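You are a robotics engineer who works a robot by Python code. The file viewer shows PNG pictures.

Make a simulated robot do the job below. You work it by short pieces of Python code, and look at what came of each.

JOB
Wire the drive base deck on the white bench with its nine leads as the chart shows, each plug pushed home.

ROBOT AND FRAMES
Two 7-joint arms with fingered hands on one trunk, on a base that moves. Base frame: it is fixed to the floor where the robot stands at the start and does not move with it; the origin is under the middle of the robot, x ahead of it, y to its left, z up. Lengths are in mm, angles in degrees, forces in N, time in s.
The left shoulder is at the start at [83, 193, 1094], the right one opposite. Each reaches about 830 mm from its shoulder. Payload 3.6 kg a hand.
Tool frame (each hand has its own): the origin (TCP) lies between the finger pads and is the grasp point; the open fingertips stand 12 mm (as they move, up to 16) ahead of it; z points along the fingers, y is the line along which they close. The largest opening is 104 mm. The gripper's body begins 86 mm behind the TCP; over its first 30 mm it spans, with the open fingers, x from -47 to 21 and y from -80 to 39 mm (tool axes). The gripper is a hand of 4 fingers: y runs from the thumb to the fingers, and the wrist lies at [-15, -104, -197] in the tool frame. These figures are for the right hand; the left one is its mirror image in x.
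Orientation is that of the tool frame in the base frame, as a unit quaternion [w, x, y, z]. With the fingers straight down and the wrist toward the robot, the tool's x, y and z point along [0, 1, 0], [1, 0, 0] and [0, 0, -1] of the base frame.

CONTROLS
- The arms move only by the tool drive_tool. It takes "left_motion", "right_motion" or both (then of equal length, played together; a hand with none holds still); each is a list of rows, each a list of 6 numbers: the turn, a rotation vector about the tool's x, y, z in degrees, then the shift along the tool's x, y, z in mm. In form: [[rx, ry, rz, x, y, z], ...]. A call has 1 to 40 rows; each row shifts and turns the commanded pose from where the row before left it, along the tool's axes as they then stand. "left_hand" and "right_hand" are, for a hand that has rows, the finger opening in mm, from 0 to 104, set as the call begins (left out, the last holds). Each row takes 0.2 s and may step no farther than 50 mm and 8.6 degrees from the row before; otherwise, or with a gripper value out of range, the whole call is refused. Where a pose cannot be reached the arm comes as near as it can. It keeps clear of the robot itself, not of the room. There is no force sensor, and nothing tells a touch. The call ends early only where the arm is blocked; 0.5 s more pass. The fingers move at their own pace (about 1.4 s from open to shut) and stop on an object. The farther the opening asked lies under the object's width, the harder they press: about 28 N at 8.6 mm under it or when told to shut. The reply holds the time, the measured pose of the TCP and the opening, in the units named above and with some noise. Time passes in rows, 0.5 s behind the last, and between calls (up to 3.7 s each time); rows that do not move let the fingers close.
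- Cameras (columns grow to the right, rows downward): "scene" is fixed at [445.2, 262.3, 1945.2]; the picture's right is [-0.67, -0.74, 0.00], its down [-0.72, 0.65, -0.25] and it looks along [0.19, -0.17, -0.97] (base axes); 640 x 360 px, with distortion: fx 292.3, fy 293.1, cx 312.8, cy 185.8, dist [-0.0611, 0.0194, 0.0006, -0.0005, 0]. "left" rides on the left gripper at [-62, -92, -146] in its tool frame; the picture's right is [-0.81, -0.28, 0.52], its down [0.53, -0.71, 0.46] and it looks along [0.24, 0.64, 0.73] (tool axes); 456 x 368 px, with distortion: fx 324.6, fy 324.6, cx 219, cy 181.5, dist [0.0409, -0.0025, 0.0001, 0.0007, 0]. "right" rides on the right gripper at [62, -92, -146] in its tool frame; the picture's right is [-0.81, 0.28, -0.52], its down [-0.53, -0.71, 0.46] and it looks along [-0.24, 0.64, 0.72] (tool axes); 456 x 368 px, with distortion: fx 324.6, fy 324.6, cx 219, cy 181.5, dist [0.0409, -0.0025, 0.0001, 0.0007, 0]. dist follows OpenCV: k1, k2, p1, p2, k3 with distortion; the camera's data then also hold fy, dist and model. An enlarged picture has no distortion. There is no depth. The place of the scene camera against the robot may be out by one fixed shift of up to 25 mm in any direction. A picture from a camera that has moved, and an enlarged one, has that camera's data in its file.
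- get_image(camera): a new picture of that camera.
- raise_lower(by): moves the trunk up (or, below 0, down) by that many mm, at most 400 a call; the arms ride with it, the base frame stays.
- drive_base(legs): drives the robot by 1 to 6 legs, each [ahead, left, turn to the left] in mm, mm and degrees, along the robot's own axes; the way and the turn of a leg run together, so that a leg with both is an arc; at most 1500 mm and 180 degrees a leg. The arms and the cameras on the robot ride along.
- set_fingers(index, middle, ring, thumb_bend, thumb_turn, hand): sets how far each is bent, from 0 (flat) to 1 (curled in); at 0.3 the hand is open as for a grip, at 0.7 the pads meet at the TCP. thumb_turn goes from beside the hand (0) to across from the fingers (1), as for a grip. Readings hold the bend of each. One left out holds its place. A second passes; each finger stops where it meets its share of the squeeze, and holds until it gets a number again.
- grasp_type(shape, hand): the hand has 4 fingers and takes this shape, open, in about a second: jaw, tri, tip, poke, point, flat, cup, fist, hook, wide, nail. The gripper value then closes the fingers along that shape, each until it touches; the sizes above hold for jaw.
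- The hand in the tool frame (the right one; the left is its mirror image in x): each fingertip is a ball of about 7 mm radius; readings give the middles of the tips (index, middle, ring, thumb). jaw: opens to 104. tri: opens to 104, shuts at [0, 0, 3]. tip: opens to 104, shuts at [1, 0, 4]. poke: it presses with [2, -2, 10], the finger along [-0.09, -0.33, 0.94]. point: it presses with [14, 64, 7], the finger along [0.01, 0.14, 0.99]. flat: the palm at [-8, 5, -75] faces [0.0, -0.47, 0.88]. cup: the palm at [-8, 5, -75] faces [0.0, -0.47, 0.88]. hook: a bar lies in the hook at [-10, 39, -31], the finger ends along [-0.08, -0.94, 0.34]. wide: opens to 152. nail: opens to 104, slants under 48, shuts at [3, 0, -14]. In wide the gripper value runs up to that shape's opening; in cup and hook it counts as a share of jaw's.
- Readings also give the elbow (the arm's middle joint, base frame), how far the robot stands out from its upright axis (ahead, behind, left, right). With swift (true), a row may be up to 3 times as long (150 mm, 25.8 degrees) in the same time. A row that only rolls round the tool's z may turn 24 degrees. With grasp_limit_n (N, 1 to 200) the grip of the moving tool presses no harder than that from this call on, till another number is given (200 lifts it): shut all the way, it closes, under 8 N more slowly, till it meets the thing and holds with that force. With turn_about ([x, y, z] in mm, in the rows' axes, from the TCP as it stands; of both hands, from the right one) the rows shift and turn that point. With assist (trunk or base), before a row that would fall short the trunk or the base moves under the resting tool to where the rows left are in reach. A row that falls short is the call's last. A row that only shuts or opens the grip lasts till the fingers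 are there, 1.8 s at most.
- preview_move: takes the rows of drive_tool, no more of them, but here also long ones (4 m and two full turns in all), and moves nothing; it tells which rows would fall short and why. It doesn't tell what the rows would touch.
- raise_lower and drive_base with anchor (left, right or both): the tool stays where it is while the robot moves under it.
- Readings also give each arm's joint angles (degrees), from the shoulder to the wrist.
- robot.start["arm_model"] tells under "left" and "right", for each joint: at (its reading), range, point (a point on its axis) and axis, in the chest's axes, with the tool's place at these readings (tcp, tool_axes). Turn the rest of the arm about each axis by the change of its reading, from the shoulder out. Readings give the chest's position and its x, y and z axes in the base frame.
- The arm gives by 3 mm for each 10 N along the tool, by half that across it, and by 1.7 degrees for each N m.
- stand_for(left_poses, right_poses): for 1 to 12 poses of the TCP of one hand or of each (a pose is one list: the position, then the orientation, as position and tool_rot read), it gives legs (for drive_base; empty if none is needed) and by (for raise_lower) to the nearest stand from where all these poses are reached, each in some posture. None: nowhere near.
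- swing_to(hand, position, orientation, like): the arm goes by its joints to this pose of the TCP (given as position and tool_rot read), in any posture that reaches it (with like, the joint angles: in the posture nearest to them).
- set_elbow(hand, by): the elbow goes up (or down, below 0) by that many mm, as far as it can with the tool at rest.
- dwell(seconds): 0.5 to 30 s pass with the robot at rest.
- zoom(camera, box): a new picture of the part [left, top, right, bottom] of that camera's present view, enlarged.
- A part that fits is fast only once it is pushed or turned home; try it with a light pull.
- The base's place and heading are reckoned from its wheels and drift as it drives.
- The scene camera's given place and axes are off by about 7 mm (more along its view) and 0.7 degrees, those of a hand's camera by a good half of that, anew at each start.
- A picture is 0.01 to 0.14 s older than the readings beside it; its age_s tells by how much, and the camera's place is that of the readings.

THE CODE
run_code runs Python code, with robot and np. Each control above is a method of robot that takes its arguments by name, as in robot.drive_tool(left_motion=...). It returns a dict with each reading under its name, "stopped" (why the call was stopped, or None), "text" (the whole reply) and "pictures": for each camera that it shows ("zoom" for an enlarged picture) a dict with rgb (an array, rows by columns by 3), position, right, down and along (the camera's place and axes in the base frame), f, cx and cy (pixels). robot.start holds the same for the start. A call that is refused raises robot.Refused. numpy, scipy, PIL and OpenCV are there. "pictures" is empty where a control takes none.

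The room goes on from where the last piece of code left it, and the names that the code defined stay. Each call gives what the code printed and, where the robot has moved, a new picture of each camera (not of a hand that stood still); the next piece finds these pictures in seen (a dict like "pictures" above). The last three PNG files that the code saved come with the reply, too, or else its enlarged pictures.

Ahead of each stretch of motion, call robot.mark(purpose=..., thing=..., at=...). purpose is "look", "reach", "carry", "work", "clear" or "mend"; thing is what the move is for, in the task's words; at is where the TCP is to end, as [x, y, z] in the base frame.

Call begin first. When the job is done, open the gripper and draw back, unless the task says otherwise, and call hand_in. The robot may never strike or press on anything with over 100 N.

Request:
begin()

```text
The code runs in /workdir/runs/start0.
t: 0.0
left_position: [515.5, 104.2, 1119.6]
left_tool_rot: [-0.001, 0.707, 0.707, 0.0]
left_gripper_width: 103.7
left_shape: jaw
left_bend: [0.3, 0.3, 0.3, 0.3, 0.97]
left_fingertips: [[-6.5, 57.9, 3.6], [10.9, 58.5, 4.3], [27.5, 59.9, 0.0], [0.2, -59.3, 1.9]]
left_joint angles: [127.7, 31.8, -51.5, 106.9, 67.6, -115.2, 60.8]
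left_elbow: [357.3, 340.0, 1134.0]
right_position: [396.7, -219.2, 1122.9]
right_tool_rot: [0.0, 0.707, 0.707, 0.0]
right_gripper_width: 103.6
right_shape: jaw
right_bend: [0.3, 0.3, 0.3, 0.3, 0.97]
right_fingertips: [[5.8, 58.4, 2.7], [-12.0, 59.1, 3.5], [-28.2, 58.5, 0.2], [0.2, -59.5, 2.5]]
right_joint angles: [33.6, 121.6, 38.4, 129.5, 108.4, -72.7, 56.2]
right_elbow: [104.2, -450.6, 1271.5]
trunk travel left (down, up): [-325.0, 211.0]
robot x, y, heading: [-2.0, -2.3, 0.0]
stands out: [593.0, 279.0, 412.0, 525.0]
chest position: [65.3, -0.8, 1105.1]
chest axes: [[0.8388, 0.0, -0.5444], [0.0, 1.0, 0.0], [0.5444, 0.0, 0.8388]]
at 0 s; pictures: scene, right, left
```

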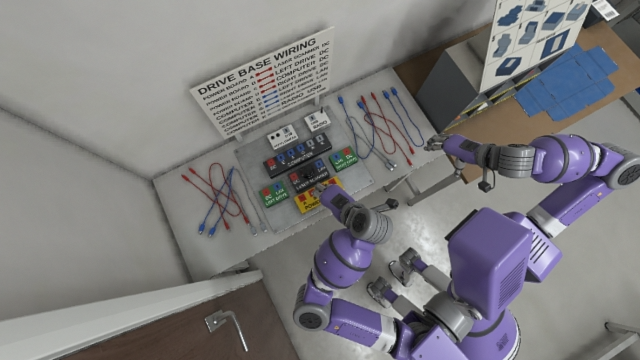

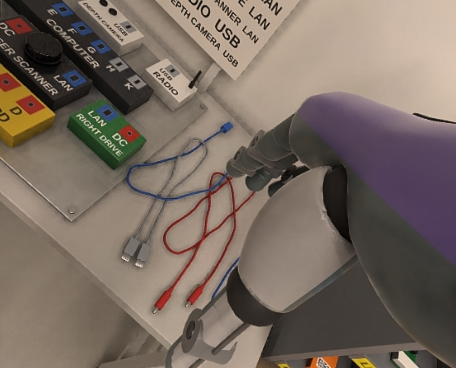

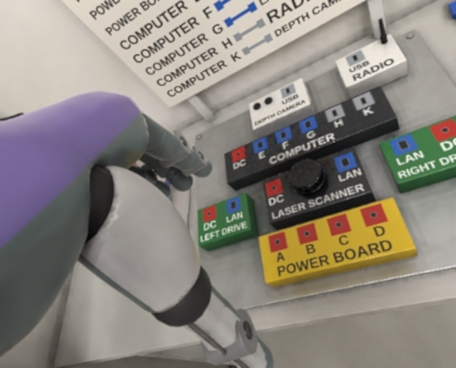

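```python
import numpy as np, cv2
from PIL import Image
print(robot.start.keys())
print(robot.start['arm_model'])
for k,p in robot.start['pictures'].items():
    print(k,{a:b for a,b in p.items() if a!='rgb'})
def save(p,name):
    Image.fromarray(p['rgb'] if isinstance(p,dict) else p).save(name)
z1=robot.zoom(camera='scene',box=[180,20,350,150])['pictures']['zoom']; save(z1,'a.png')
z2=robot.zoom(camera='scene',box=[240,100,380,230])['pictures']['zoom']; save(z2,'b.png')
print({a:b for a,b in z1.items() if a!='rgb'}, z1['rgb'].shape)
```

```text
dict_keys(['stopped', 'text', 't', 'left_position', 'left_tool_rot', 'left_gripper_width', 'left_shape', 'left_bend', 'left_fingertips', 'left_joint angles', 'left_elbow', 'right_position', 'right_tool_rot', 'right_gripper_width', 'right_shape', 'right_bend', 'right_fingertips', 'right_joint angles', 'right_elbow', 'trunk travel left (down, up)', 'robot x, y, heading', 'stands out', 'chest position', 'chest axes', 'pictures', 'arm_model'])
{'left': {'at': [127.68, 31.84, -51.49, 106.91, 67.6, -115.17, 60.76], 'range': [[-66.0, 170.0], [-23.0, 147.0], [-147.0, 147.0], [2.0, 144.0], [-164.0, 164.0], [-115.0, 115.0], [-172.0, 172.0]], 'point': [[20.0, 124.6, 0.0], [20.0, 192.6, 0.0], [82.9, 242.0, 48.6], [228.2, 337.8, 183.7], [223.7, 274.1, 256.3], [175.3, 119.5, 366.4], [227.0, 119.6, 347.5]], 'axis': [[0.0, -1.0, 0.0], [-0.6113, 0.0, 0.7914], [-0.6724, -0.5275, -0.5193], [0.7383, -0.529, -0.4185], [0.2472, 0.7894, -0.5619], [-0.2989, -0.4895, -0.8192], [-0.9393, -0.0004, 0.343]], 'slides': [False, False, False, False, False, False, False], 'tcp': [370.2, 104.6, 257.6], 'tool_axes': [[-0.0008, 1.0, -0.0009], [0.8392, 0.0011, 0.5437], [0.5437, -0.0003, -0.8392]]}, 'right': {'at': [33.64, 121.58, 38.41, 129.46, 108.38, -72.73, 56.16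], 'range': [[-66.0, 170.0], [-23.0, 147.0], [-147.0, 147.0], [2.0, 144.0], [-164.0, 164.0], [-115.0, 115.0], [-172.0, 172.0]], 'point': [[20.0, -124.6, 0.0], [20.0, -192.6, 0.0], [-7.2, -272.4, 40.8], [-60.0, -448.9, 161.5], [-17.4, -389.0, 224.3], [73.1, -233.8, 302.3], [124.7, -233.8, 283.4]], 'axis': [[0.0, -1.0, 0.0], [-0.8326, 0.0, -0.5539], [-0.2901, -0.8519, 0.436], [-0.887, 0.4104, 0.2117], [0.4617, 0.7926, 0.3982], [0.2838, -0.5574, 0.7803], [0.9396, -0.0008, -0.3423]], 'slides': [False, False, False, False, False, False, False], 'tcp': [268.1, -219.0, 193.7], 'tool_axes': [[0.001, 1.0, 0.0003], [0.8388, -0.001, 0.5444], [0.5444, -0.0003, -0.8388]]}}
scene {'position': array([ 445.2,  262.3, 1945.2]), 'right': array([-0.6713, -0.7412,  0.    ]), 'down': array([-0.7173,  0.6497, -0.2517]), 'along': array([ 0.1865, -0.169 , -0.9678]), 'f': 292.3, 'cx': 312.8, 'cy': 185.8, 'fy': 293.1, 'dist': array([-0.0611,  0.0194,  0.0006, -0.0005,  0.    ]), 'model': 'radial', 'age_s': 0.042}
right {'position': array([ 303.8, -155.1, 1267.6]), 'right': array([ 0.2736, -0.8115,  0.5163]), 'down': array([-0.7144, -0.5309, -0.4559]), 'along': array([ 0.6441, -0.2442, -0.7249]), 'f': 324.6, 'cx': 219.0, 'cy': 181.5, 'fy': 324.6, 'dist': array([ 0.0409, -0.0025,  0.0001,  0.0007,  0.    ]), 'model': 'radial', 'age_s': 0.044}
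left {'position': array([ 426.3,   41.7, 1265.2]), 'right': array([-0.2747, -0.811 , -0.5166]), 'down': array([-0.7135,  0.5321, -0.4558]), 'along': array([ 0.6446,  0.2434, -0.7248]), 'f': 324.6, 'cx': 219.0, 'cy': 181.5, 'fy': 324.6, 'dist': array([ 0.0409, -0.0025,  0.0001,  0.0007,  0.    ]), 'model': 'radial', 'age_s': 0.02}
{'position': array([ 445.2,  262.3, 1945.2]), 'right': array([-0.6713, -0.7412,  0.    ]), 'down': array([-0.7173,  0.6497, -0.2517]), 'along': array([ 0.1865, -0.169 , -0.9678]), 'f': 778.9, 'cx': 451.3, 'cy': 453.6, 'age_s': 0.042} (358, 640, 3)
at 0 s; pictures: a.png, b.png
```

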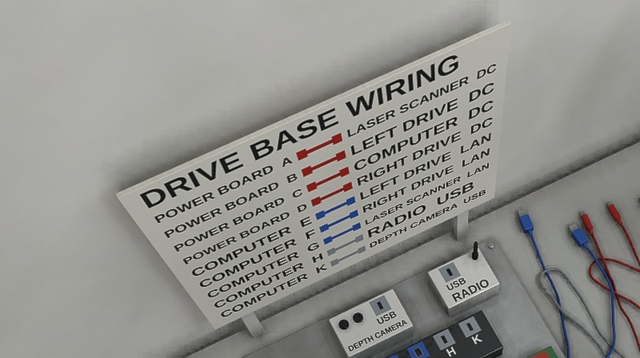

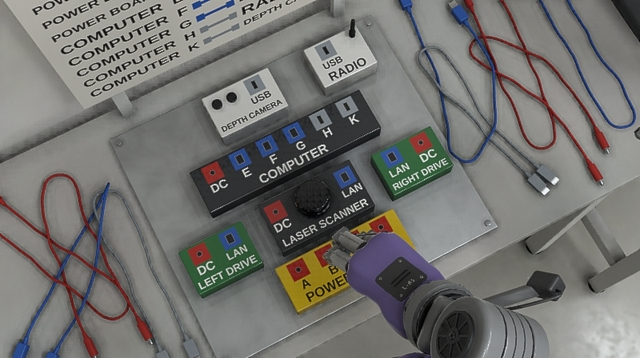

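```python
z3=robot.zoom(camera='scene',box=[170,150,280,250])['pictures']['zoom']; save(z3,'a.png')
z4=robot.zoom(camera='scene',box=[325,80,435,180])['pictures']['zoom']; save(z4,'b.png')
z5=robot.zoom(camera='scene',box=[220,50,330,130])['pictures']['zoom']; save(z5,'c.png')
print(z3['f'],z4['f'],z3['rgb'].shape)
```

```text
1034.2 1029.8 (358, 640, 3)
at 0 s; pictures: a.png, b.png, c.png
```

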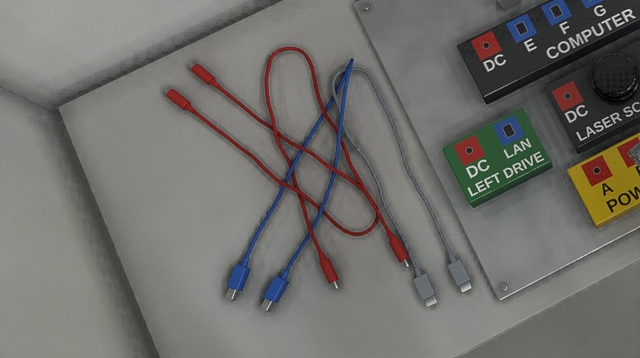

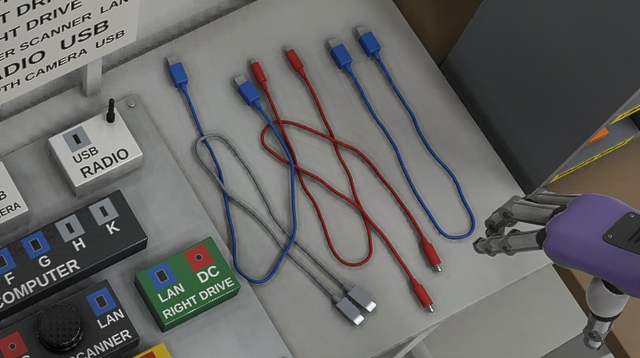

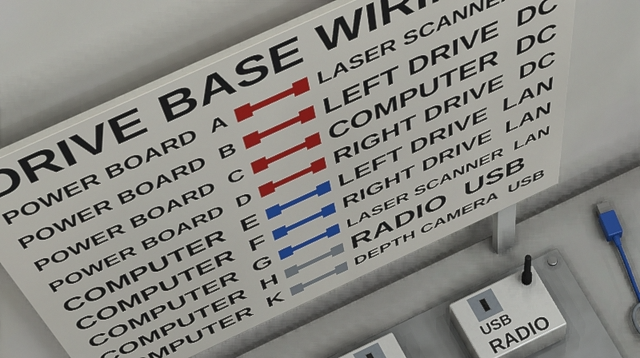

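```python
def Z(cam,box,name=None):
    p=robot.zoom(camera=cam,box=[int(b) for b in box])['pictures']['zoom']
    if name: save(p,name)
    return p
zl1=Z('left',[250,180,420,300],'a.png')
zl2=Z('left',[210,70,400,200],'b.png')
zr1=Z('right',[105,225,225,325],'c.png')
print(zl1['f'],zl1['rgb'].shape,zr1['f'])
```

```text
886.1 (373, 456, 3) 1219.1
at 0 s; pictures: a.png, b.png, c.png
```

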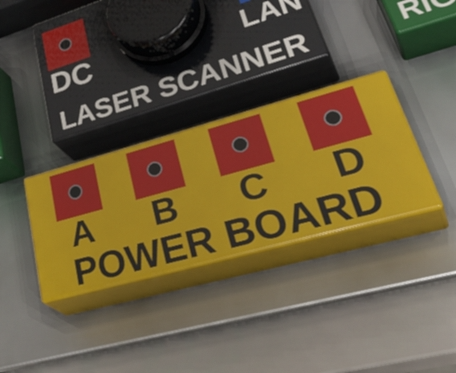

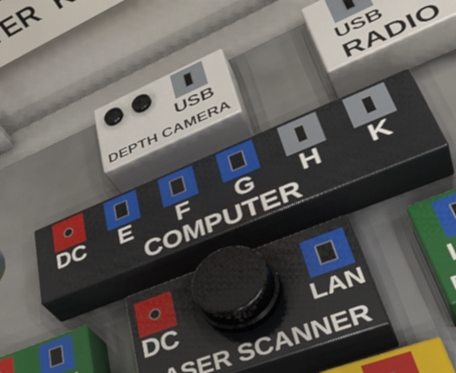

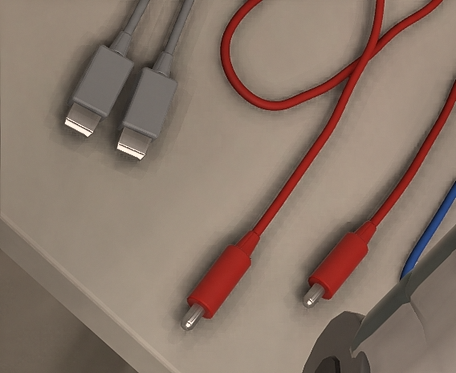

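```python
def up(p,s=2):
    a=p['rgb'] if isinstance(p,dict) else p
    return cv2.resize(a,None,fx=s,fy=s,interpolation=cv2.INTER_CUBIC)
za=Z('left',[270,105,346,165]); save(up(za),'a.png')
zb=Z('left',[320,85,396,145]); save(up(zb),'b.png')
zc=Z('right',[105,225,175,285]); save(up(zc),'c.png')
print(za['f'],zc['f'])
```

```text
1965.3 2021.7
at 0 s; pictures: a.png, b.png, c.png
```

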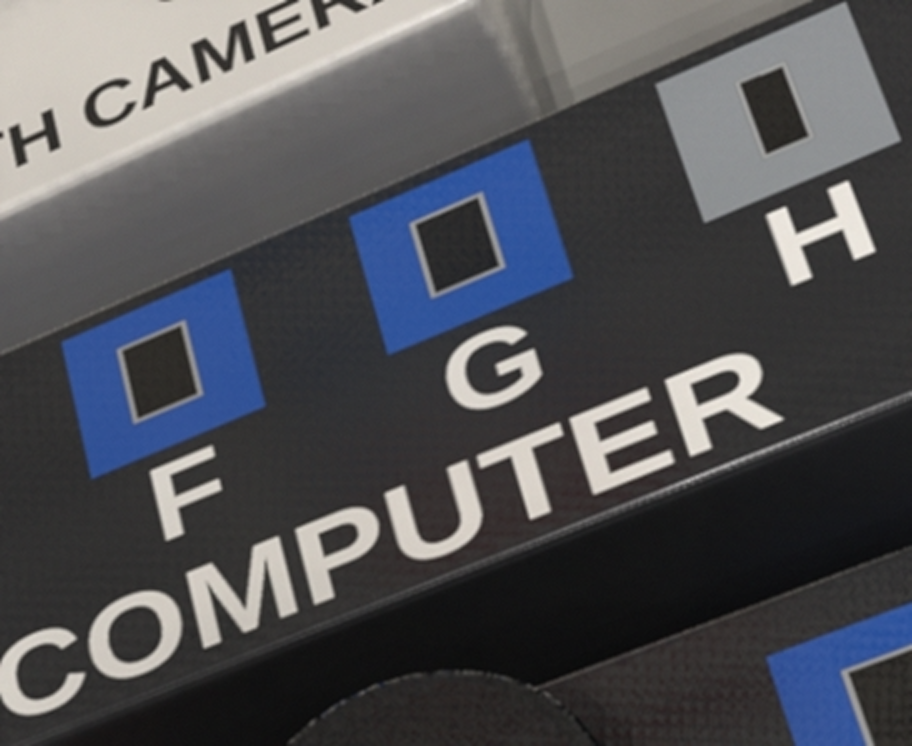

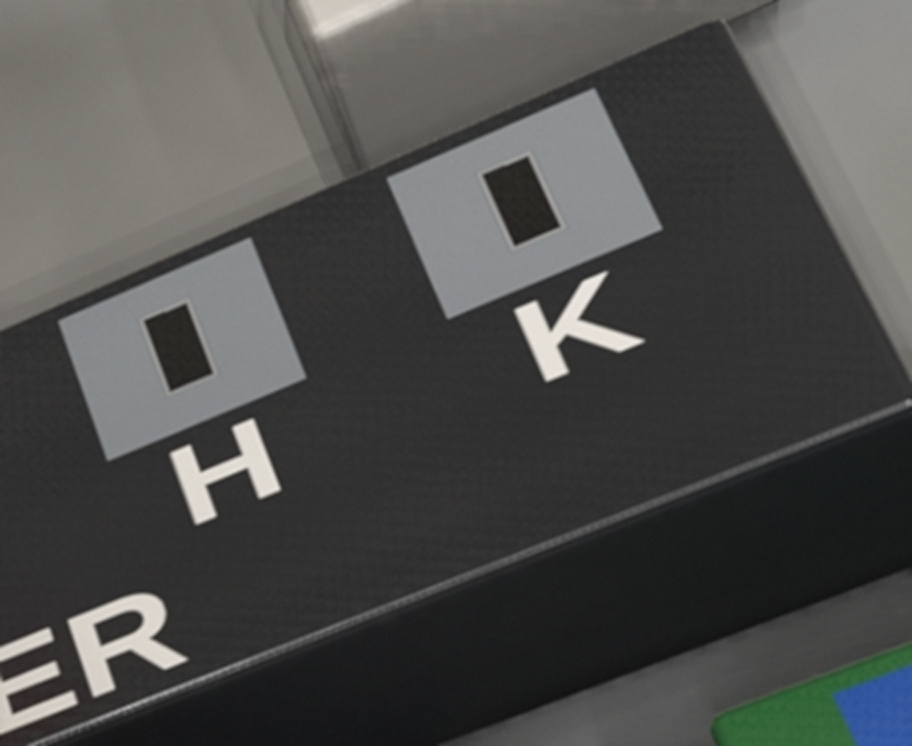

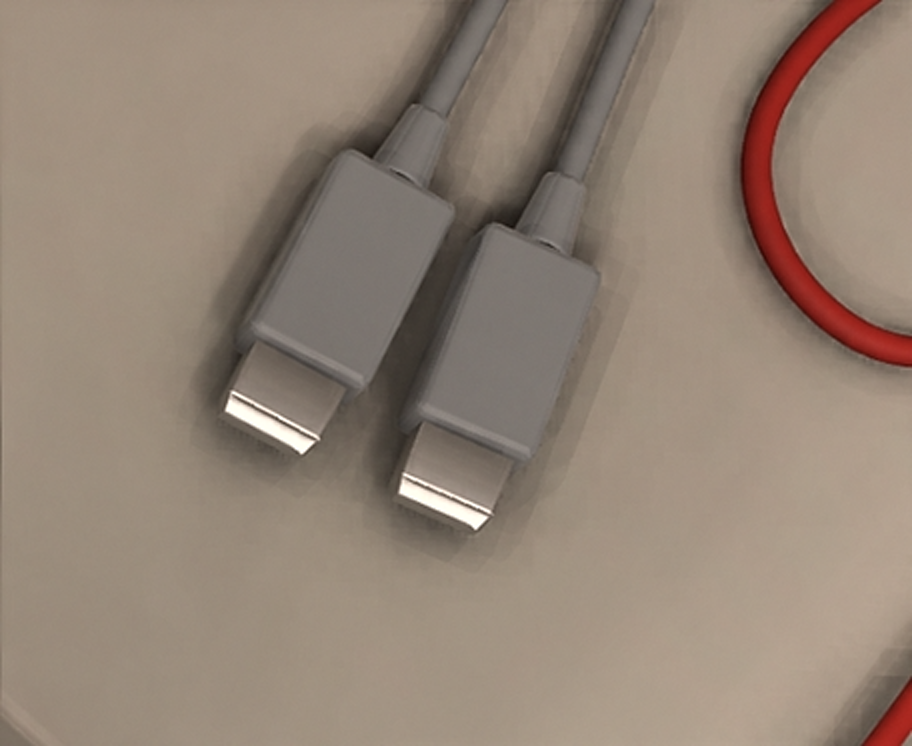

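```python
from scipy.spatial.transform import Rotation as Rot
from scipy.optimize import least_squares
np.set_printoptions(precision=2,suppress=True,linewidth=160)
def Kof(p):
    return np.array([[p['f'],0,p['cx']],[0,p.get('fy',p['f']),p['cy']],[0,0,1.]])
def Rc(p):
    M=np.array([p['right'],p['down'],p['along']],float).T
    u,s,vt=np.linalg.svd(M); return u@vt
def ray(p,u,v):
    if 'dist' in p:
        xy=cv2.undistortPoints(np.array([[[u,v]]],float),Kof(p),np.array(p['dist']))[0,0]
    else: xy=[(u-p['cx'])/p['f'],(v-p['cy'])/p['f']]
    d=Rc(p)@np.array([xy[0],xy[1],1.]); return np.array(p['position'],float),d/np.linalg.norm(d)
def proj(p,X):
    X=np.atleast_2d(np.array(X,float)); c=(X-p['position'])@Rc(p)
    x=c[:,0]/c[:,2]; y=c[:,1]/c[:,2]
    if 'dist' in p:
        k1,k2,p1,p2,k3=p['dist']; r2=x*x+y*y; s=1+k1*r2+k2*r2*r2+k3*r2**3
        x,y=x*s+2*p1*x*y+p2*(r2+2*x*x),y*s+p1*(r2+2*y*y)+2*p2*x*y
    return np.stack([p['f']*x+p['cx'],p.get('fy',p['f'])*y+p['cy']],1).squeeze()
def onz(p,u,v,z):
    o,d=ray(p,u,v); return o+d*(z-o[2])/d[2]
def tri(rays):
    A=np.zeros((3,3));b=np.zeros(3)
    for o,d in rays:
        M=np.eye(3)-np.outer(d,d);A+=M;b+=M@o
    X=np.linalg.solve(A,b)
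    return X,[np.linalg.norm(np.cross(X-o,d)) for o,d in rays]
S0=robot.start['pictures']
obs={'D':{'left':(373,215),'right':(32,105),'scene':None},
 'K':{'left':(363,101),'right':(134,80)},
 'RUSB':{'left':(356,57),'right':(172,72)},
 'RLAN':{'left':(404,145),'right':(107,113)},
 'SLAN':{'left':(345,161),'right':(72,80)},
 'DUSB':{'left':(288,91),'right':(122,25)}}
for k,o in obs.items():
    print(k,tri([ray(S0[c],*uv) for c,uv in o.items() if uv]))
for n,uv in {'K':(347,106),'RUSB':(326,51),'RLAN':(392,157),'SLAN':(346,177),'DUSB':(256,84)}.items():
    print(n,tri([ray(z2,*uv),ray(S0['left'],*obs[n]['left'])]),tri([ray(z2,*uv),ray(S0['right'],*obs[n]['right'])]))
```

```text
D (array([614.29,   6.4 , 834.75]), [np.float64(0.06926842509141978), np.float64(0.06926842509150037)])
K (array([772.13, -78.2 , 847.13]), [np.float64(1.9177157910608225), np.float64(1.9177157910609792)])
RUSB (array([ 869.49, -121.78,  837.31]), [np.float64(2.291053608550572), np.float64(2.2910536085508793)])
RLAN (array([677.38, -77.87, 838.39]), [np.float64(0.8305445949414337), np.float64(0.8305445949413853)])
SLAN (array([702.07,  -5.69, 835.5 ]), [np.float64(3.9130669330537735), np.float64(3.913066933053757)])
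DUSB (array([874.23,  -0.33, 855.72]), [np.float64(4.275743028308199), np.float64(4.275743028308118)])
K (array([791.24, -87.85, 828.03]), [np.float64(2.914899720137053), np.float64(2.9148997201370004)]) (array([783.9 , -81.1 , 839.76]), [np.float64(6.747141560022583), np.float64(6.747141560022707)])
RUSB (array([ 878.85, -126.35,  831.54]), [np.float64(0.8752225165738505), np.float64(0.8752225165739554)]) (array([ 876.8 , -123.62,  831.69]), [np.float64(3.723857538112664), np.float64(3.723857538112658)])
RLAN (array([687.88, -84.74, 822.94]), [np.float64(1.973090426412765), np.float64(1.9730904264127975)]) (array([683.03, -79.68, 834.78]), [np.float64(4.01630058313264), np.float64(4.016300583132806)])
SLAN (array([707.02,  -9.6 , 836.06]), [np.float64(2.243098503946675), np.float64(2.2430985039466798)]) (array([704.23,  -7.71, 833.82]), [np.float64(5.88433278403559), np.float64(5.88433278403556)])
DUSB (array([907.49,  -8.09, 832.92]), [np.float64(3.7078398735594518), np.float64(3.7078398735595517)]) (array([898.41,  -0.9 , 840.97]), [np.float64(10.329574195750164), np.float64(10.329574195750226)])
at 0 s; pictures: none, as the robot has not moved
```

```python
def tiles(cam,box,w,h,step=0.85):
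    out=[]
    x0,y0,x1,y1=box
    for y in np.arange(y0,y1-h*0.15,h*step):
        for x in np.arange(x0,x1-w*0.15,w*step):
            W,H=(640,360) if cam=='scene' else (456,368)
            xx=min(x,W-w);yy=min(y,H-h)
            out.append(Z(cam,[xx,yy,xx+w,yy+h]))
    return out
def ortho(ps,xr,yr,z,s=2,grid=50):
    # image: up = +x, left = +y
    xs=np.arange(xr[1],xr[0],-1/s); ys=np.arange(yr[1],yr[0],-1/s)
    Y,X=np.meshgrid(ys,xs); P=np.stack([X.ravel(),Y.ravel(),np.full(X.size,z)],1)
    out=np.zeros(X.shape+(3,),np.uint8); best=np.full(X.shape,-1.)
    for p in ps:
        uv=proj(p,P); u=uv[:,0].reshape(X.shape).astype(np.float32); v=uv[:,1].reshape(X.shape).astype(np.float32)
        H,W=p['rgb'].shape[:2]
        m=np.minimum(np.minimum(u,W-1-u),np.minimum(v,H-1-v))
        m[((P-p['position'])@p['along']).reshape(X.shape)<0]=-5
        im=cv2.remap(p['rgb'],u,v,cv2.INTER_CUBIC)
        k=(m>best)&(m>=0); out[k]=im[k]; best[k]=m[k]
    if grid:
        for x in np.arange(np.ceil(xr[0]/grid)*grid,xr[1],grid):
            r=int(round((xr[1]-x)*s)); out[r:r+1,::4]=(255,255,0); cv2.putText(out,str(int(x)),(2,r-2),0,0.45,(255,255,0),1)
        for y in np.arange(np.ceil(yr[0]/grid)*grid,yr[1],grid):
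            c=int(round((yr[1]-y)*s)); out[::4,c:c+1]=(255,255,0); cv2.putText(out,str(int(y)),(c+2,12),0,0.45,(255,255,0),1)
    return out
ST0=tiles('scene',[150,60,450,285],106,60)
print(len(ST0),ST0[0]['f'])
save(ortho(ST0,(480,1020),(-550,700),805,1.3),'a.png')
save(ortho(ST0,(540,960),(-220,300),833,2.2),'b.png')
```

```text
20 1662.8
at 0 s; pictures: a.png, b.png
```

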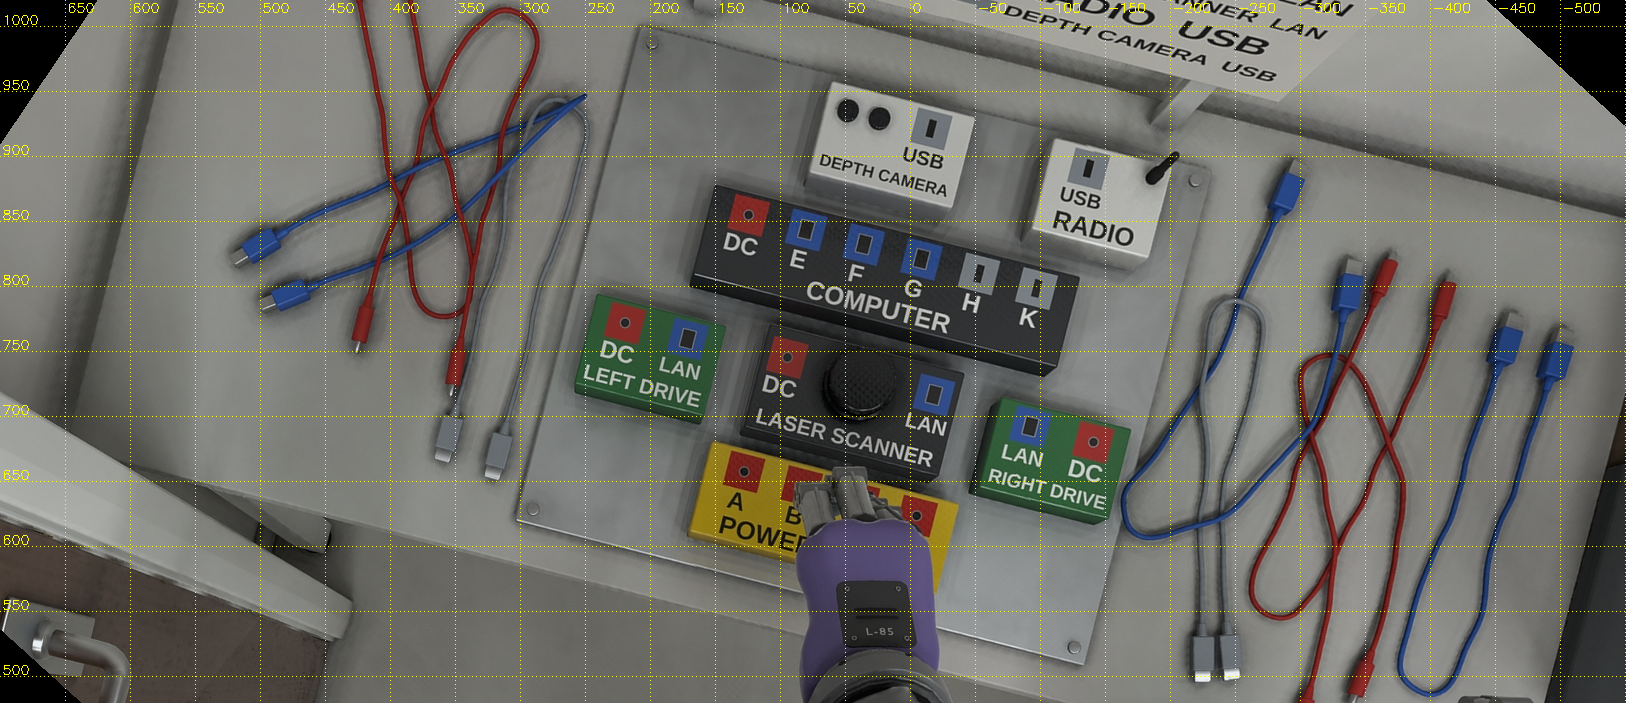

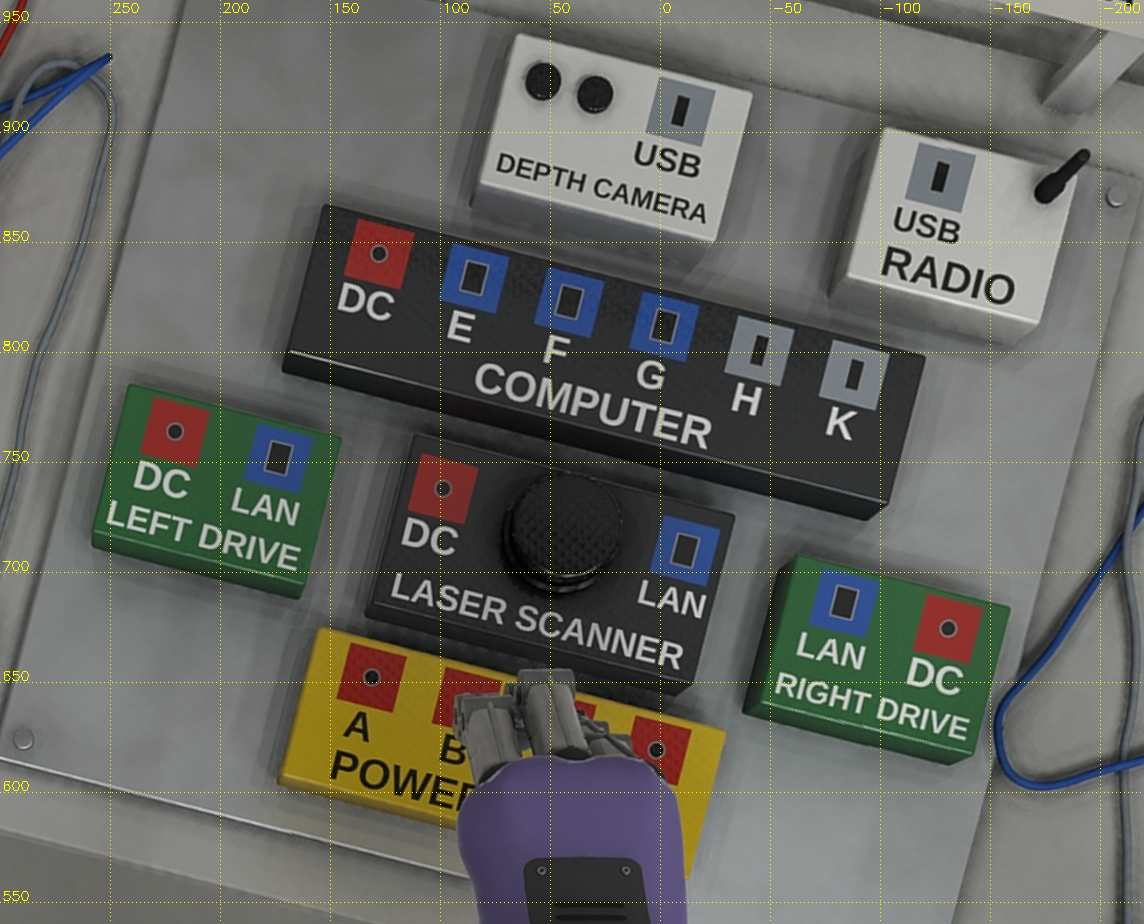

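```python
save(up(Z('scene',[410,115,520,200])),'a.png')
save(up(Z('scene',[300,170,410,250])),'b.png')
save(up(Z('right',[150,110,330,368])),'c.png')
```

```text
at 0 s; pictures: a.png, b.png, c.png
```

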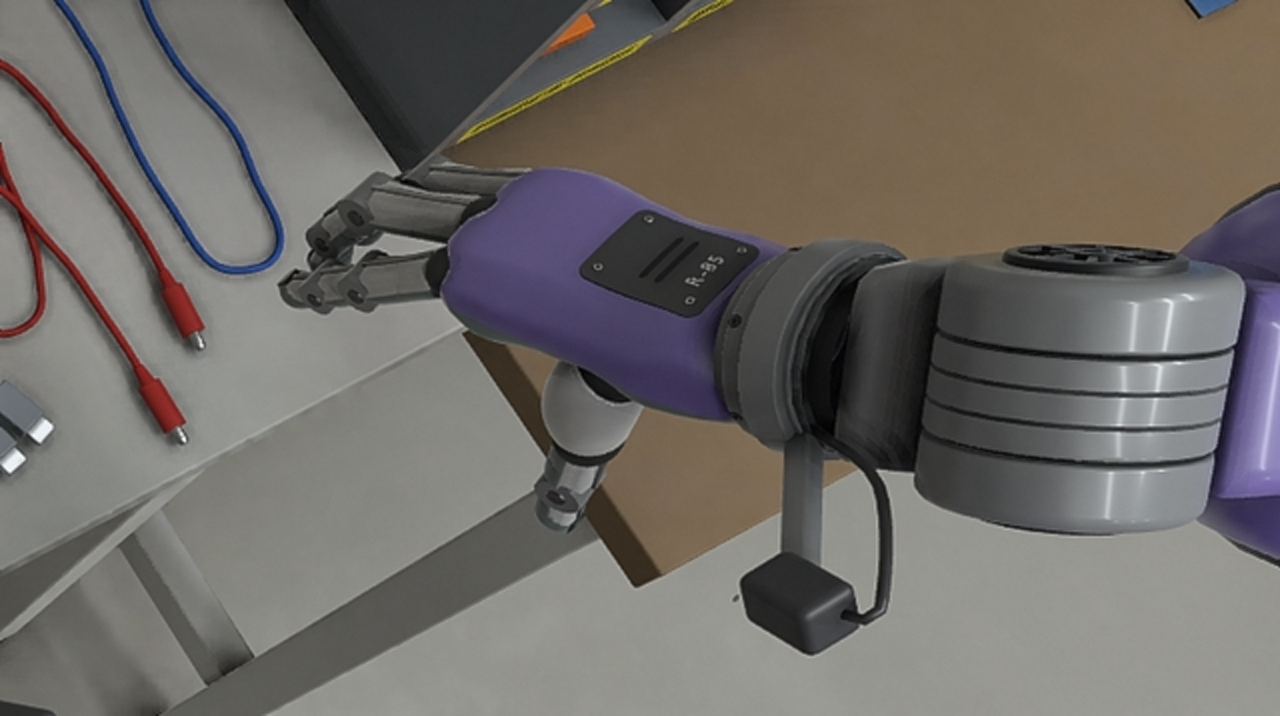

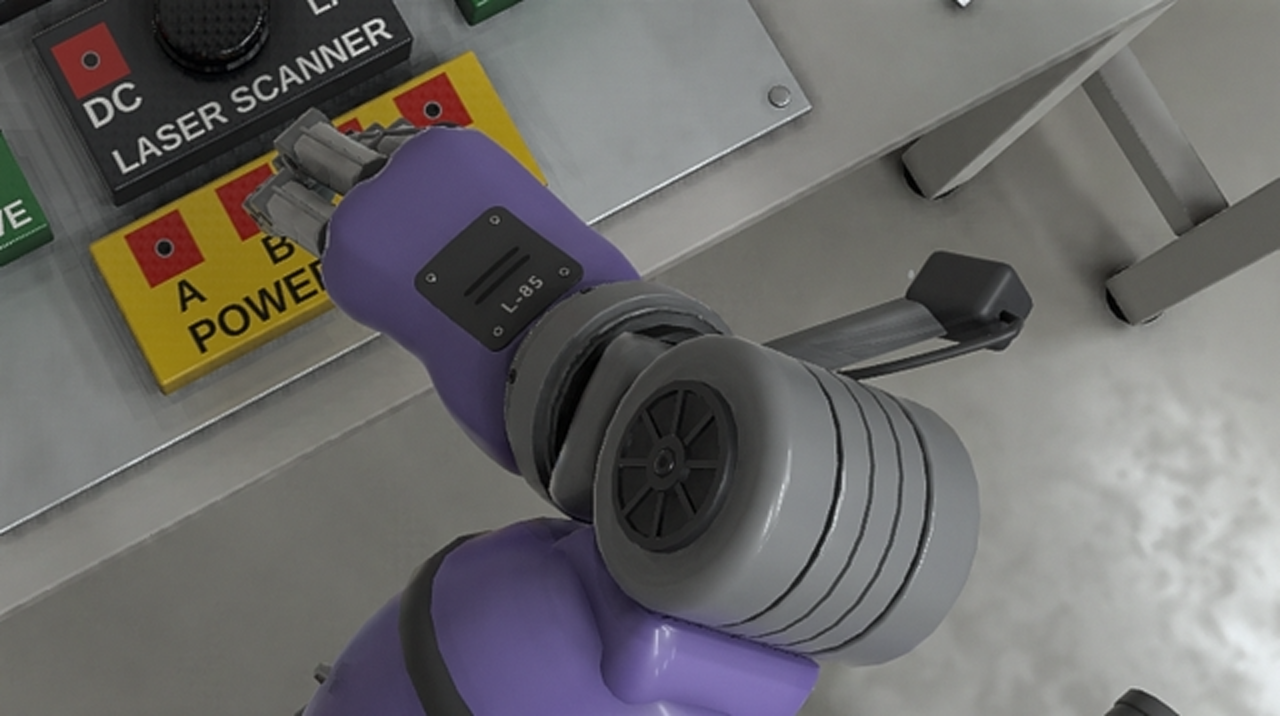

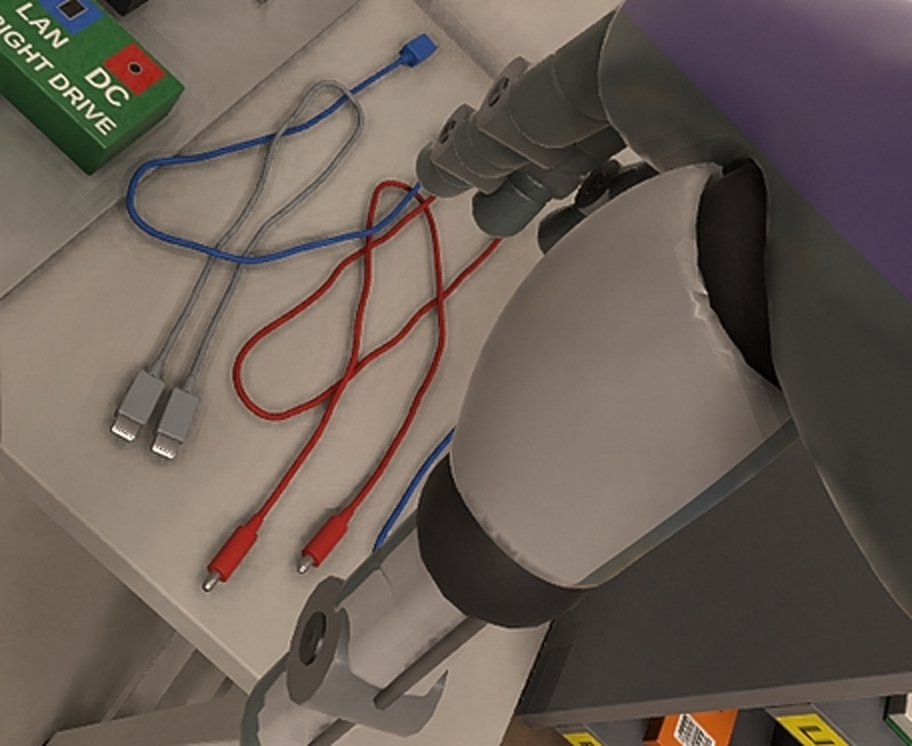

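```python
SOCK0={'A':(652,131),'B':(641,88),'C':(630,45),'D':(619,2),'LDC':(764,221),'LLAN':(752,173),'SDC':(738,99),'SLAN':(710,-12),'RLAN':(686,-83),'RDC':(674,-131),
'CDC':(845,128),'E':(834,85),'F':(823,41),'G':(812,-2),'H':(801,-45),'K':(790,-88),'DUSB':(910,-9),'RUSB':(880,-127)}
KIND={k:('dc' if k in('A','B','C','D') or k.endswith('DC') else 'usb' if k in('H','K') or 'USB' in k else 'lan') for k in SOCK0}
def look(cam,X,ref,w=None,name=None):
    W,H=(640,360) if cam=='scene' else (456,368)
    if w is None: w=W/6
    h=w*H/W
    u,v=proj(ref,X)
    x0=np.clip(u-w/2,0,W-w); y0=np.clip(v-h/2,0,H-h)
    return Z(cam,[x0,y0,x0+w,y0+h],name)
def patch(p,C,e1,e2,half,s):
    # image up = e1, left = e2
    n=int(2*half*s)+1; t=(np.arange(n)-(n-1)/2)/s
    B,A=np.meshgrid(-t,-t); P=np.array(C)+A[...,None]*e1+B[...,None]*e2
    uv=proj(p,P.reshape(-1,3)).reshape(n,n,2).astype(np.float32)
    return cv2.remap(p['rgb'],uv[...,0],uv[...,1],cv2.INTER_CUBIC),P
YAW=np.radians(-14.25)
EX=np.array([np.cos(YAW),np.sin(YAW),0]);EY=np.array([-np.sin(YAW),np.cos(YAW),0]);EZ=np.array([0,0,1.])
def sheet(ims,n):
    ims=list(ims); 
    while len(ims)%n: ims.append(np.zeros_like(ims[0]))
    return np.vstack([np.hstack(ims[i:i+n]) for i in range(0,len(ims),n)])
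Z0={}
for cam in ['scene','left','right']:
    ims=[]
    for k,xy in SOCK0.items():
        X=np.array([*xy,833.]); u,v=proj(S0[cam],X)
        if 3<u<S0[cam]['rgb'].shape[1]-3 and 3<v<S0[cam]['rgb'].shape[0]-3:
            p=look(cam,X,S0[cam]); Z0[cam,k]=p
            im,_=patch(p,X,EX,EY,32,3); cv2.putText(im,k,(2,14),0,0.5,(255,255,0),1); ims.append(im)
    save(sheet(ims,6),cam+'.png')
```

```text
at 0 s; pictures: scene.png, left.png, right.png
```

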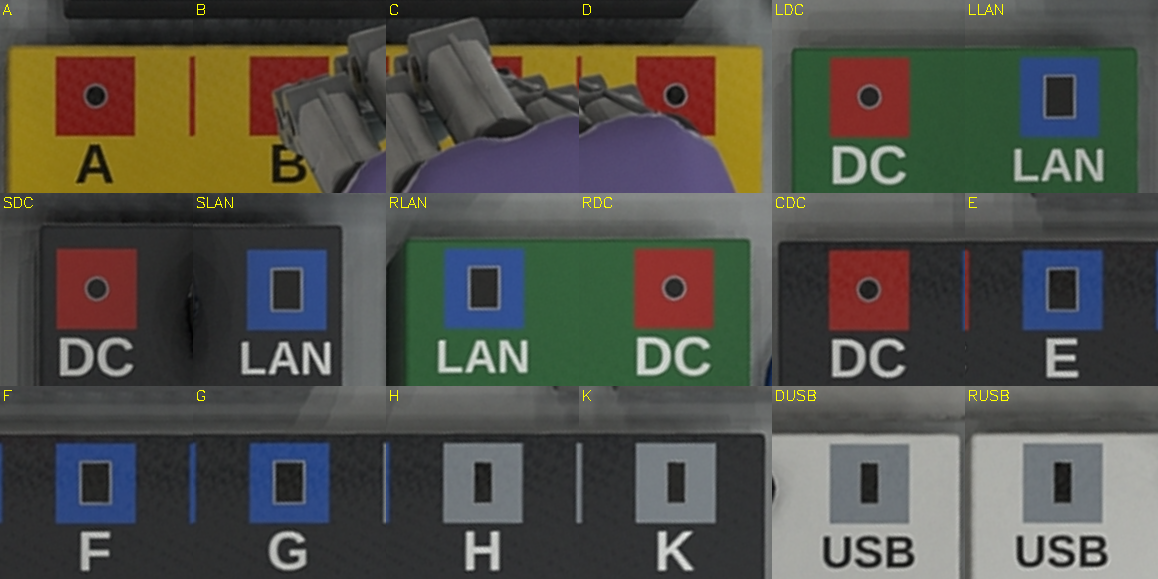

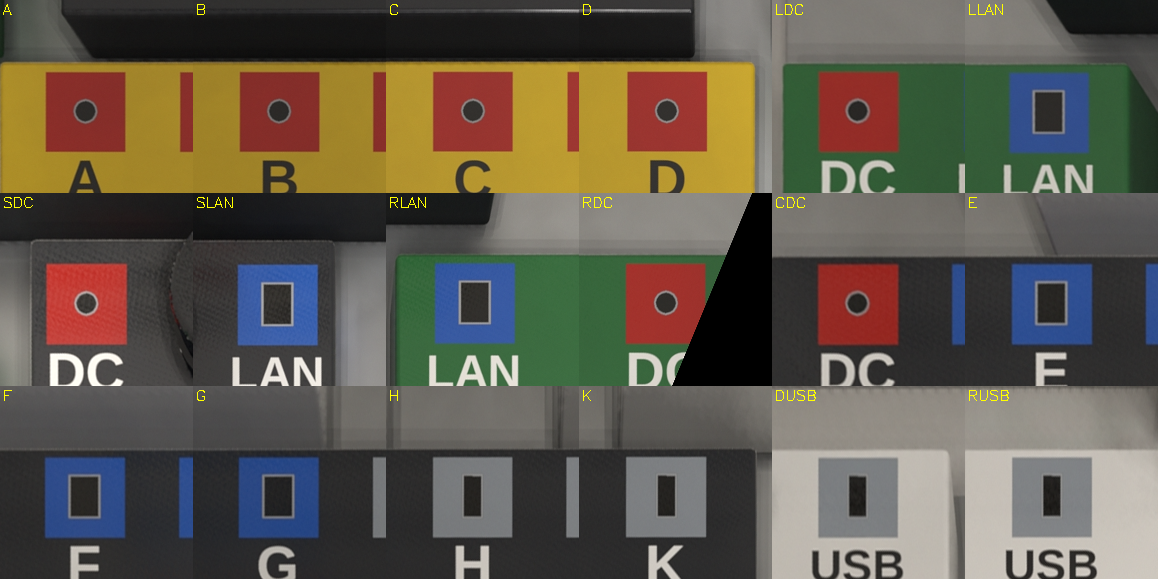

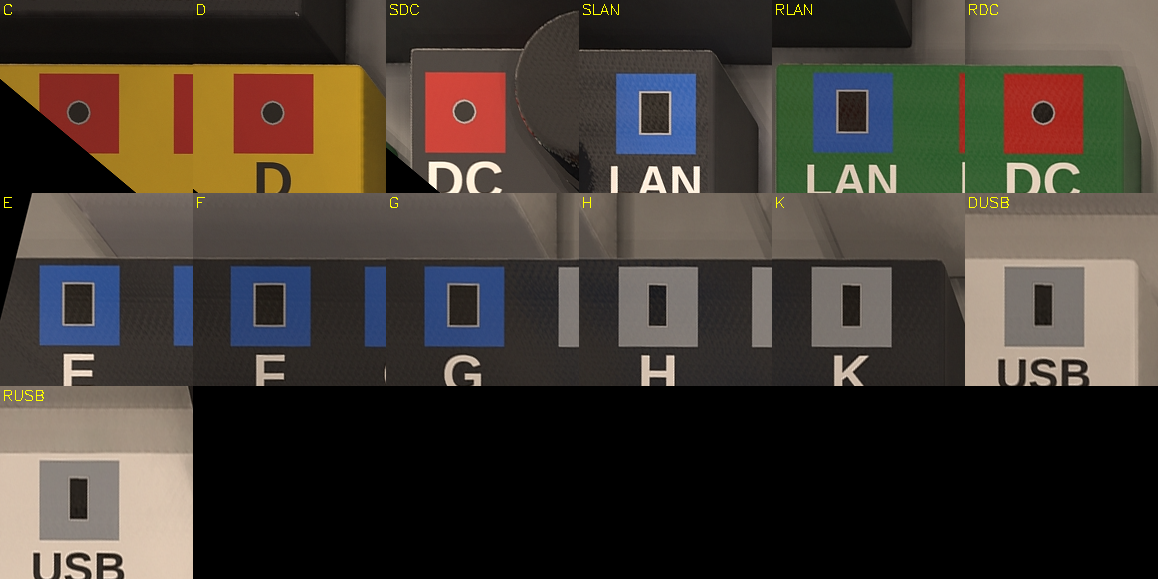

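```python
from scipy import ndimage as ndi
def find_hole(p,X,kind,search=12,s=8):
    half=search+15
    im,P=patch(p,X,EX,EY,half,s); g=im.astype(np.float32).max(2)
    n=int(2*11*s)+1; t=(np.arange(n)-(n-1)/2)/s; B,A=np.meshgrid(t,t)
    if kind=='dc': d=np.hypot(A,B)-3.35
    else: d=np.maximum(np.abs(A)-6.5,np.abs(B)-(4.65 if kind=='lan' else 2.85))
    T=np.clip(d*3+0.5,0,1).astype(np.float32)
    r=cv2.matchTemplate(g,T,cv2.TM_CCOEFF_NORMED)
    c0=(r.shape[0]-1)//2; k=int(search*s); rr=np.full_like(r,-1); rr[c0-k:c0+k+1,c0-k:c0+k+1]=r[c0-k:c0+k+1,c0-k:c0+k+1]
    i,j=np.unravel_index(rr.argmax(),r.shape); sc=r[i,j]
    ci,cj=i+(n-1)/2,j+(n-1)/2
    # refine on the rim (brightness sum)
    g2=im.astype(np.float32).sum(2)
    for it in range(2):
        I,J=np.indices(g2.shape); a=(I-ci)/s; b=(J-cj)/s
        dd=np.hypot(a,b)-3.35 if kind=='dc' else np.maximum(np.abs(a)-6.5,np.abs(b)-(4.65 if kind=='lan' else 2.85))
        lo=np.median(g2[dd<-1]); hi=np.median(g2[(dd>1.5)&(dd<3)])
        rim=np.percentile(g2[(dd>-0.5)&(dd<1)],80)
        th=lo+0.5*(max(rim,hi)-lo)
        lab,_=ndi.label((g2<th)&(dd<0.9)); m=ndi.binary_fill_holes(lab==lab[int(ci),int(cj)])
        ci,cj=I[m].mean(),J[m].mean()
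    c=(g.shape[0]-1)/2
    Xn=np.array(X)-(ci-c)/s*EX-(cj-c)/s*EY
    return Xn,sc,m.sum()/s/s
def camdir(p,X):
    c=(np.array(X)-p['position'])@Rc(p); return c[:2]/c[2]
for (cam,k),p in Z0.items():
    X=np.array([*SOCK0[k],833.]); Xn,sc,ar=find_hole(p,X,KIND[k])
    print(cam,k,Xn,round(float(sc),2),round(ar,1),p['position'],np.array(p['along'])*1000)
r=robot.zoom(camera='left',box=[100,100,200,200]); print(r.keys()); print(r['text'])
```

```text
scene A [652.23 131.21 833.  ] 0.96 30.2 [ 445.2  262.3 1945.2] [ 186.5 -169.  -967.8]
scene B [639.64  85.36 833.  ] 0.32 44.8 [ 445.2  262.3 1945.2] [ 186.5 -169.  -967.8]
scene C [617.9   40.88 833.  ] 0.52 45.5 [ 445.2  262.3 1945.2] [ 186.5 -169.  -967.8]
scene D [619.32   1.86 833.  ] 0.74 30.3 [ 445.2  262.3 1945.2] [ 186.5 -169.  -967.8]
scene LDC [763.8  220.69 833.  ] 0.97 30.3 [ 445.2  262.3 1945.2] [ 186.5 -169.  -967.8]
scene LLAN [752.11 173.6  833.  ] 0.98 115.4 [ 445.2  262.3 1945.2] [ 186.5 -169.  -967.8]
scene SDC [738.22  98.82 833.  ] 0.97 30.6 [ 445.2  262.3 1945.2] [ 186.5 -169.  -967.8]
scene SLAN [710.1 -11.1 833. ] 0.98 115.3 [ 445.2  262.3 1945.2] [ 186.5 -169.  -967.8]
scene RLAN [686.37 -83.69 833.  ] 0.98 115.8 [ 445.2  262.3 1945.2] [ 186.5 -169.  -967.8]
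scene RDC [ 674.56 -130.77  833.  ] 0.97 30.4 [ 445.2  262.3 1945.2] [ 186.5 -169.  -967.8]
scene CDC [844.91 127.93 833.  ] 0.97 30.1 [ 445.2  262.3 1945.2] [ 186.5 -169.  -967.8]
scene E [833.88  84.68 833.  ] 0.98 115.8 [ 445.2  262.3 1945.2] [ 186.5 -169.  -967.8]
scene F [823.01  41.31 833.  ] 0.98 114.6 [ 445.2  262.3 1945.2] [ 186.5 -169.  -967.8]
scene G [812.08  -1.92 833.  ] 0.98 115.3 [ 445.2  262.3 1945.2] [ 186.5 -169.  -967.8]
scene H [800.92 -45.16 833.  ] 0.98 76.0 [ 445.2  262.3 1945.2] [ 186.5 -169.  -967.8]
scene K [789.94 -88.24 833.  ] 0.98 75.6 [ 445.2  262.3 1945.2] [ 186.5 -169.  -967.8]
scene DUSB [909.63  -9.22 833.  ] 0.98 75.2 [ 445.2  262.3 1945.2] [ 186.5 -169.  -967.8]
scene RUSB [ 879.84 -127.39  833.  ] 0.98 75.2 [ 445.2  262.3 1945.2] [ 186.5 -169.  -967.8]
left A [648.13 135.77 833.  ] 0.99 33.3 [ 426.3   41.7 1265.2] [ 644.6  243.4 -724.8]
left B [637.11  92.55 833.  ] 0.99 33.5 [ 426.3   41.7 1265.2] [ 644.6  243.4 -724.8]
left C [626.12  49.25 833.  ] 0.99 33.6 [ 426.3   41.7 1265.2] [ 644.6  243.4 -724.8]
left D [615.05   5.96 833.  ] 0.99 33.6 [ 426.3   41.7 1265.2] [ 644.6  243.4 -724.8]
left LDC [760.21 225.66 833.  ] 0.99 32.1 [ 426.3   41.7 1265.2] [ 644.6  243.4 -724.8]
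left LLAN [748.06 178.45 833.  ] 0.99 117.5 [ 426.3   41.7 1265.2] [ 644.6  243.4 -724.8]
left SDC [734.32 103.43 833.  ] 0.98 32.7 [ 426.3   41.7 1265.2] [ 644.6  243.4 -724.8]
left SLAN [706.21  -6.9  833.  ] 0.99 120.1 [ 426.3   41.7 1265.2] [ 644.6  243.4 -724.8]
left RLAN [682.47 -79.44 833.  ] 0.99 121.0 [ 426.3   41.7 1265.2] [ 644.6  243.4 -724.8]
left RDC [ 670.47 -126.8   833.  ] 0.87 33.6 [ 426.3   41.7 1265.2] [ 644.6  243.4 -724.8]
left CDC [841.44 132.71 833.  ] 0.98 31.8 [ 426.3   41.7 1265.2] [ 644.6  243.4 -724.8]
left E [830.41  89.42 833.  ] 0.99 117.4 [ 426.3   41.7 1265.2] [ 644.6  243.4 -724.8]
left F [819.44  46.04 833.  ] 0.99 118.4 [ 426.3   41.7 1265.2] [ 644.6  243.4 -724.8]
left G [808.4    2.77 833.  ] 0.99 118.9 [ 426.3   41.7 1265.2] [ 644.6  243.4 -724.8]
left H [797.39 -40.62 833.  ] 0.99 75.5 [ 426.3   41.7 1265.2] [ 644.6  243.4 -724.8]
left K [786.38 -83.97 833.  ] 0.99 75.2 [ 426.3   41.7 1265.2] [ 644.6  243.4 -724.8]
left DUSB [906.41  -4.34 833.  ] 0.99 74.5 [ 426.3   41.7 1265.2] [ 644.6  243.4 -724.8]
left RUSB [ 876.47 -122.75  833.  ] 0.99 74.7 [ 426.3   41.7 1265.2] [ 644.6  243.4 -724.8]
right C [626.26  52.07 833.  ] 0.42 34.8 [ 303.8 -155.1 1267.6] [ 644.1 -244.2 -724.9]
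right D [615.07   8.77 833.  ] 0.99 34.6 [ 303.8 -155.1 1267.6] [ 644.1 -244.2 -724.9]
right SDC [734.6  106.08 833.  ] 0.99 34.6 [ 303.8 -155.1 1267.6] [ 644.1 -244.2 -724.9]
right SLAN [706.3   -4.03 833.  ] 0.97 122.7 [ 303.8 -155.1 1267.6] [ 644.1 -244.2 -724.9]
right RLAN [682.43 -76.54 833.  ] 0.98 121.3 [ 303.8 -155.1 1267.6] [ 644.1 -244.2 -724.9]
right RDC [ 670.21 -123.77  833.  ] 0.99 34.5 [ 303.8 -155.1 1267.6] [ 644.1 -244.2 -724.9]
right E [830.77  92.05 833.  ] 0.98 121.2 [ 303.8 -155.1 1267.6] [ 644.1 -244.2 -724.9]
right F [819.63  48.73 833.  ] 0.98 122.1 [ 303.8 -155.1 1267.6] [ 644.1 -244.2 -724.9]
right G [808.48   5.52 833.  ] 0.98 121.9 [ 303.8 -155.1 1267.6] [ 644.1 -244.2 -724.9]
right H [797.27 -37.91 833.  ] 0.98 77.5 [ 303.8 -155.1 1267.6] [ 644.1 -244.2 -724.9]
right K [786.15 -81.14 833.  ] 0.98 77.8 [ 303.8 -155.1 1267.6] [ 644.1 -244.2 -724.9]
right DUSB [906.4   -1.82 833.  ] 0.98 77.2 [ 303.8 -155.1 1267.6] [ 644.1 -244.2 -724.9]
right RUSB [ 876.2  -119.89  833.  ] 0.98 77.8 [ 303.8 -155.1 1267.6] [ 644.1 -244.2 -724.9]
dict_keys(['stopped', 'text', '3.73 times; it has an f, cx and cy of its own', 'pictures'])
3.73 times; it has an f, cx and cy of its own
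at 0 s; pictures: 085_zoom.png
```

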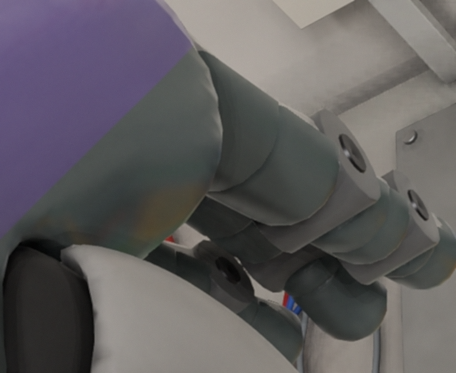

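```python
ST1=tiles('scene',[0,0,640,360],213,120)
save(ortho(ST1,(-700,1500),(-1300,1200),0,0.5,200),'a.png')
def orthoD(ps,ur,vr,z,s=2,grid=50):
    # deck axes: up = EX, left = EY, origin = base origin
    qs=[]
    M=np.array([EX,EY,EZ])
    for p in ps:
        q=dict(p)
        for k in ('position','right','down','along'): q[k]=M@np.array(p[k])
        qs.append(q)
    return ortho(qs,ur,vr,z,s,grid)
ST0b=tiles('scene',[135,60,460,290],106,60)
save(orthoD(ST0b,(450,1050),(180,850),803,1.9),'b.png')
save(orthoD(ST0b,(450,1050),(-450,220),803,1.9),'c.png')
```

```text
at 0 s; pictures: a.png, b.png, c.png
```

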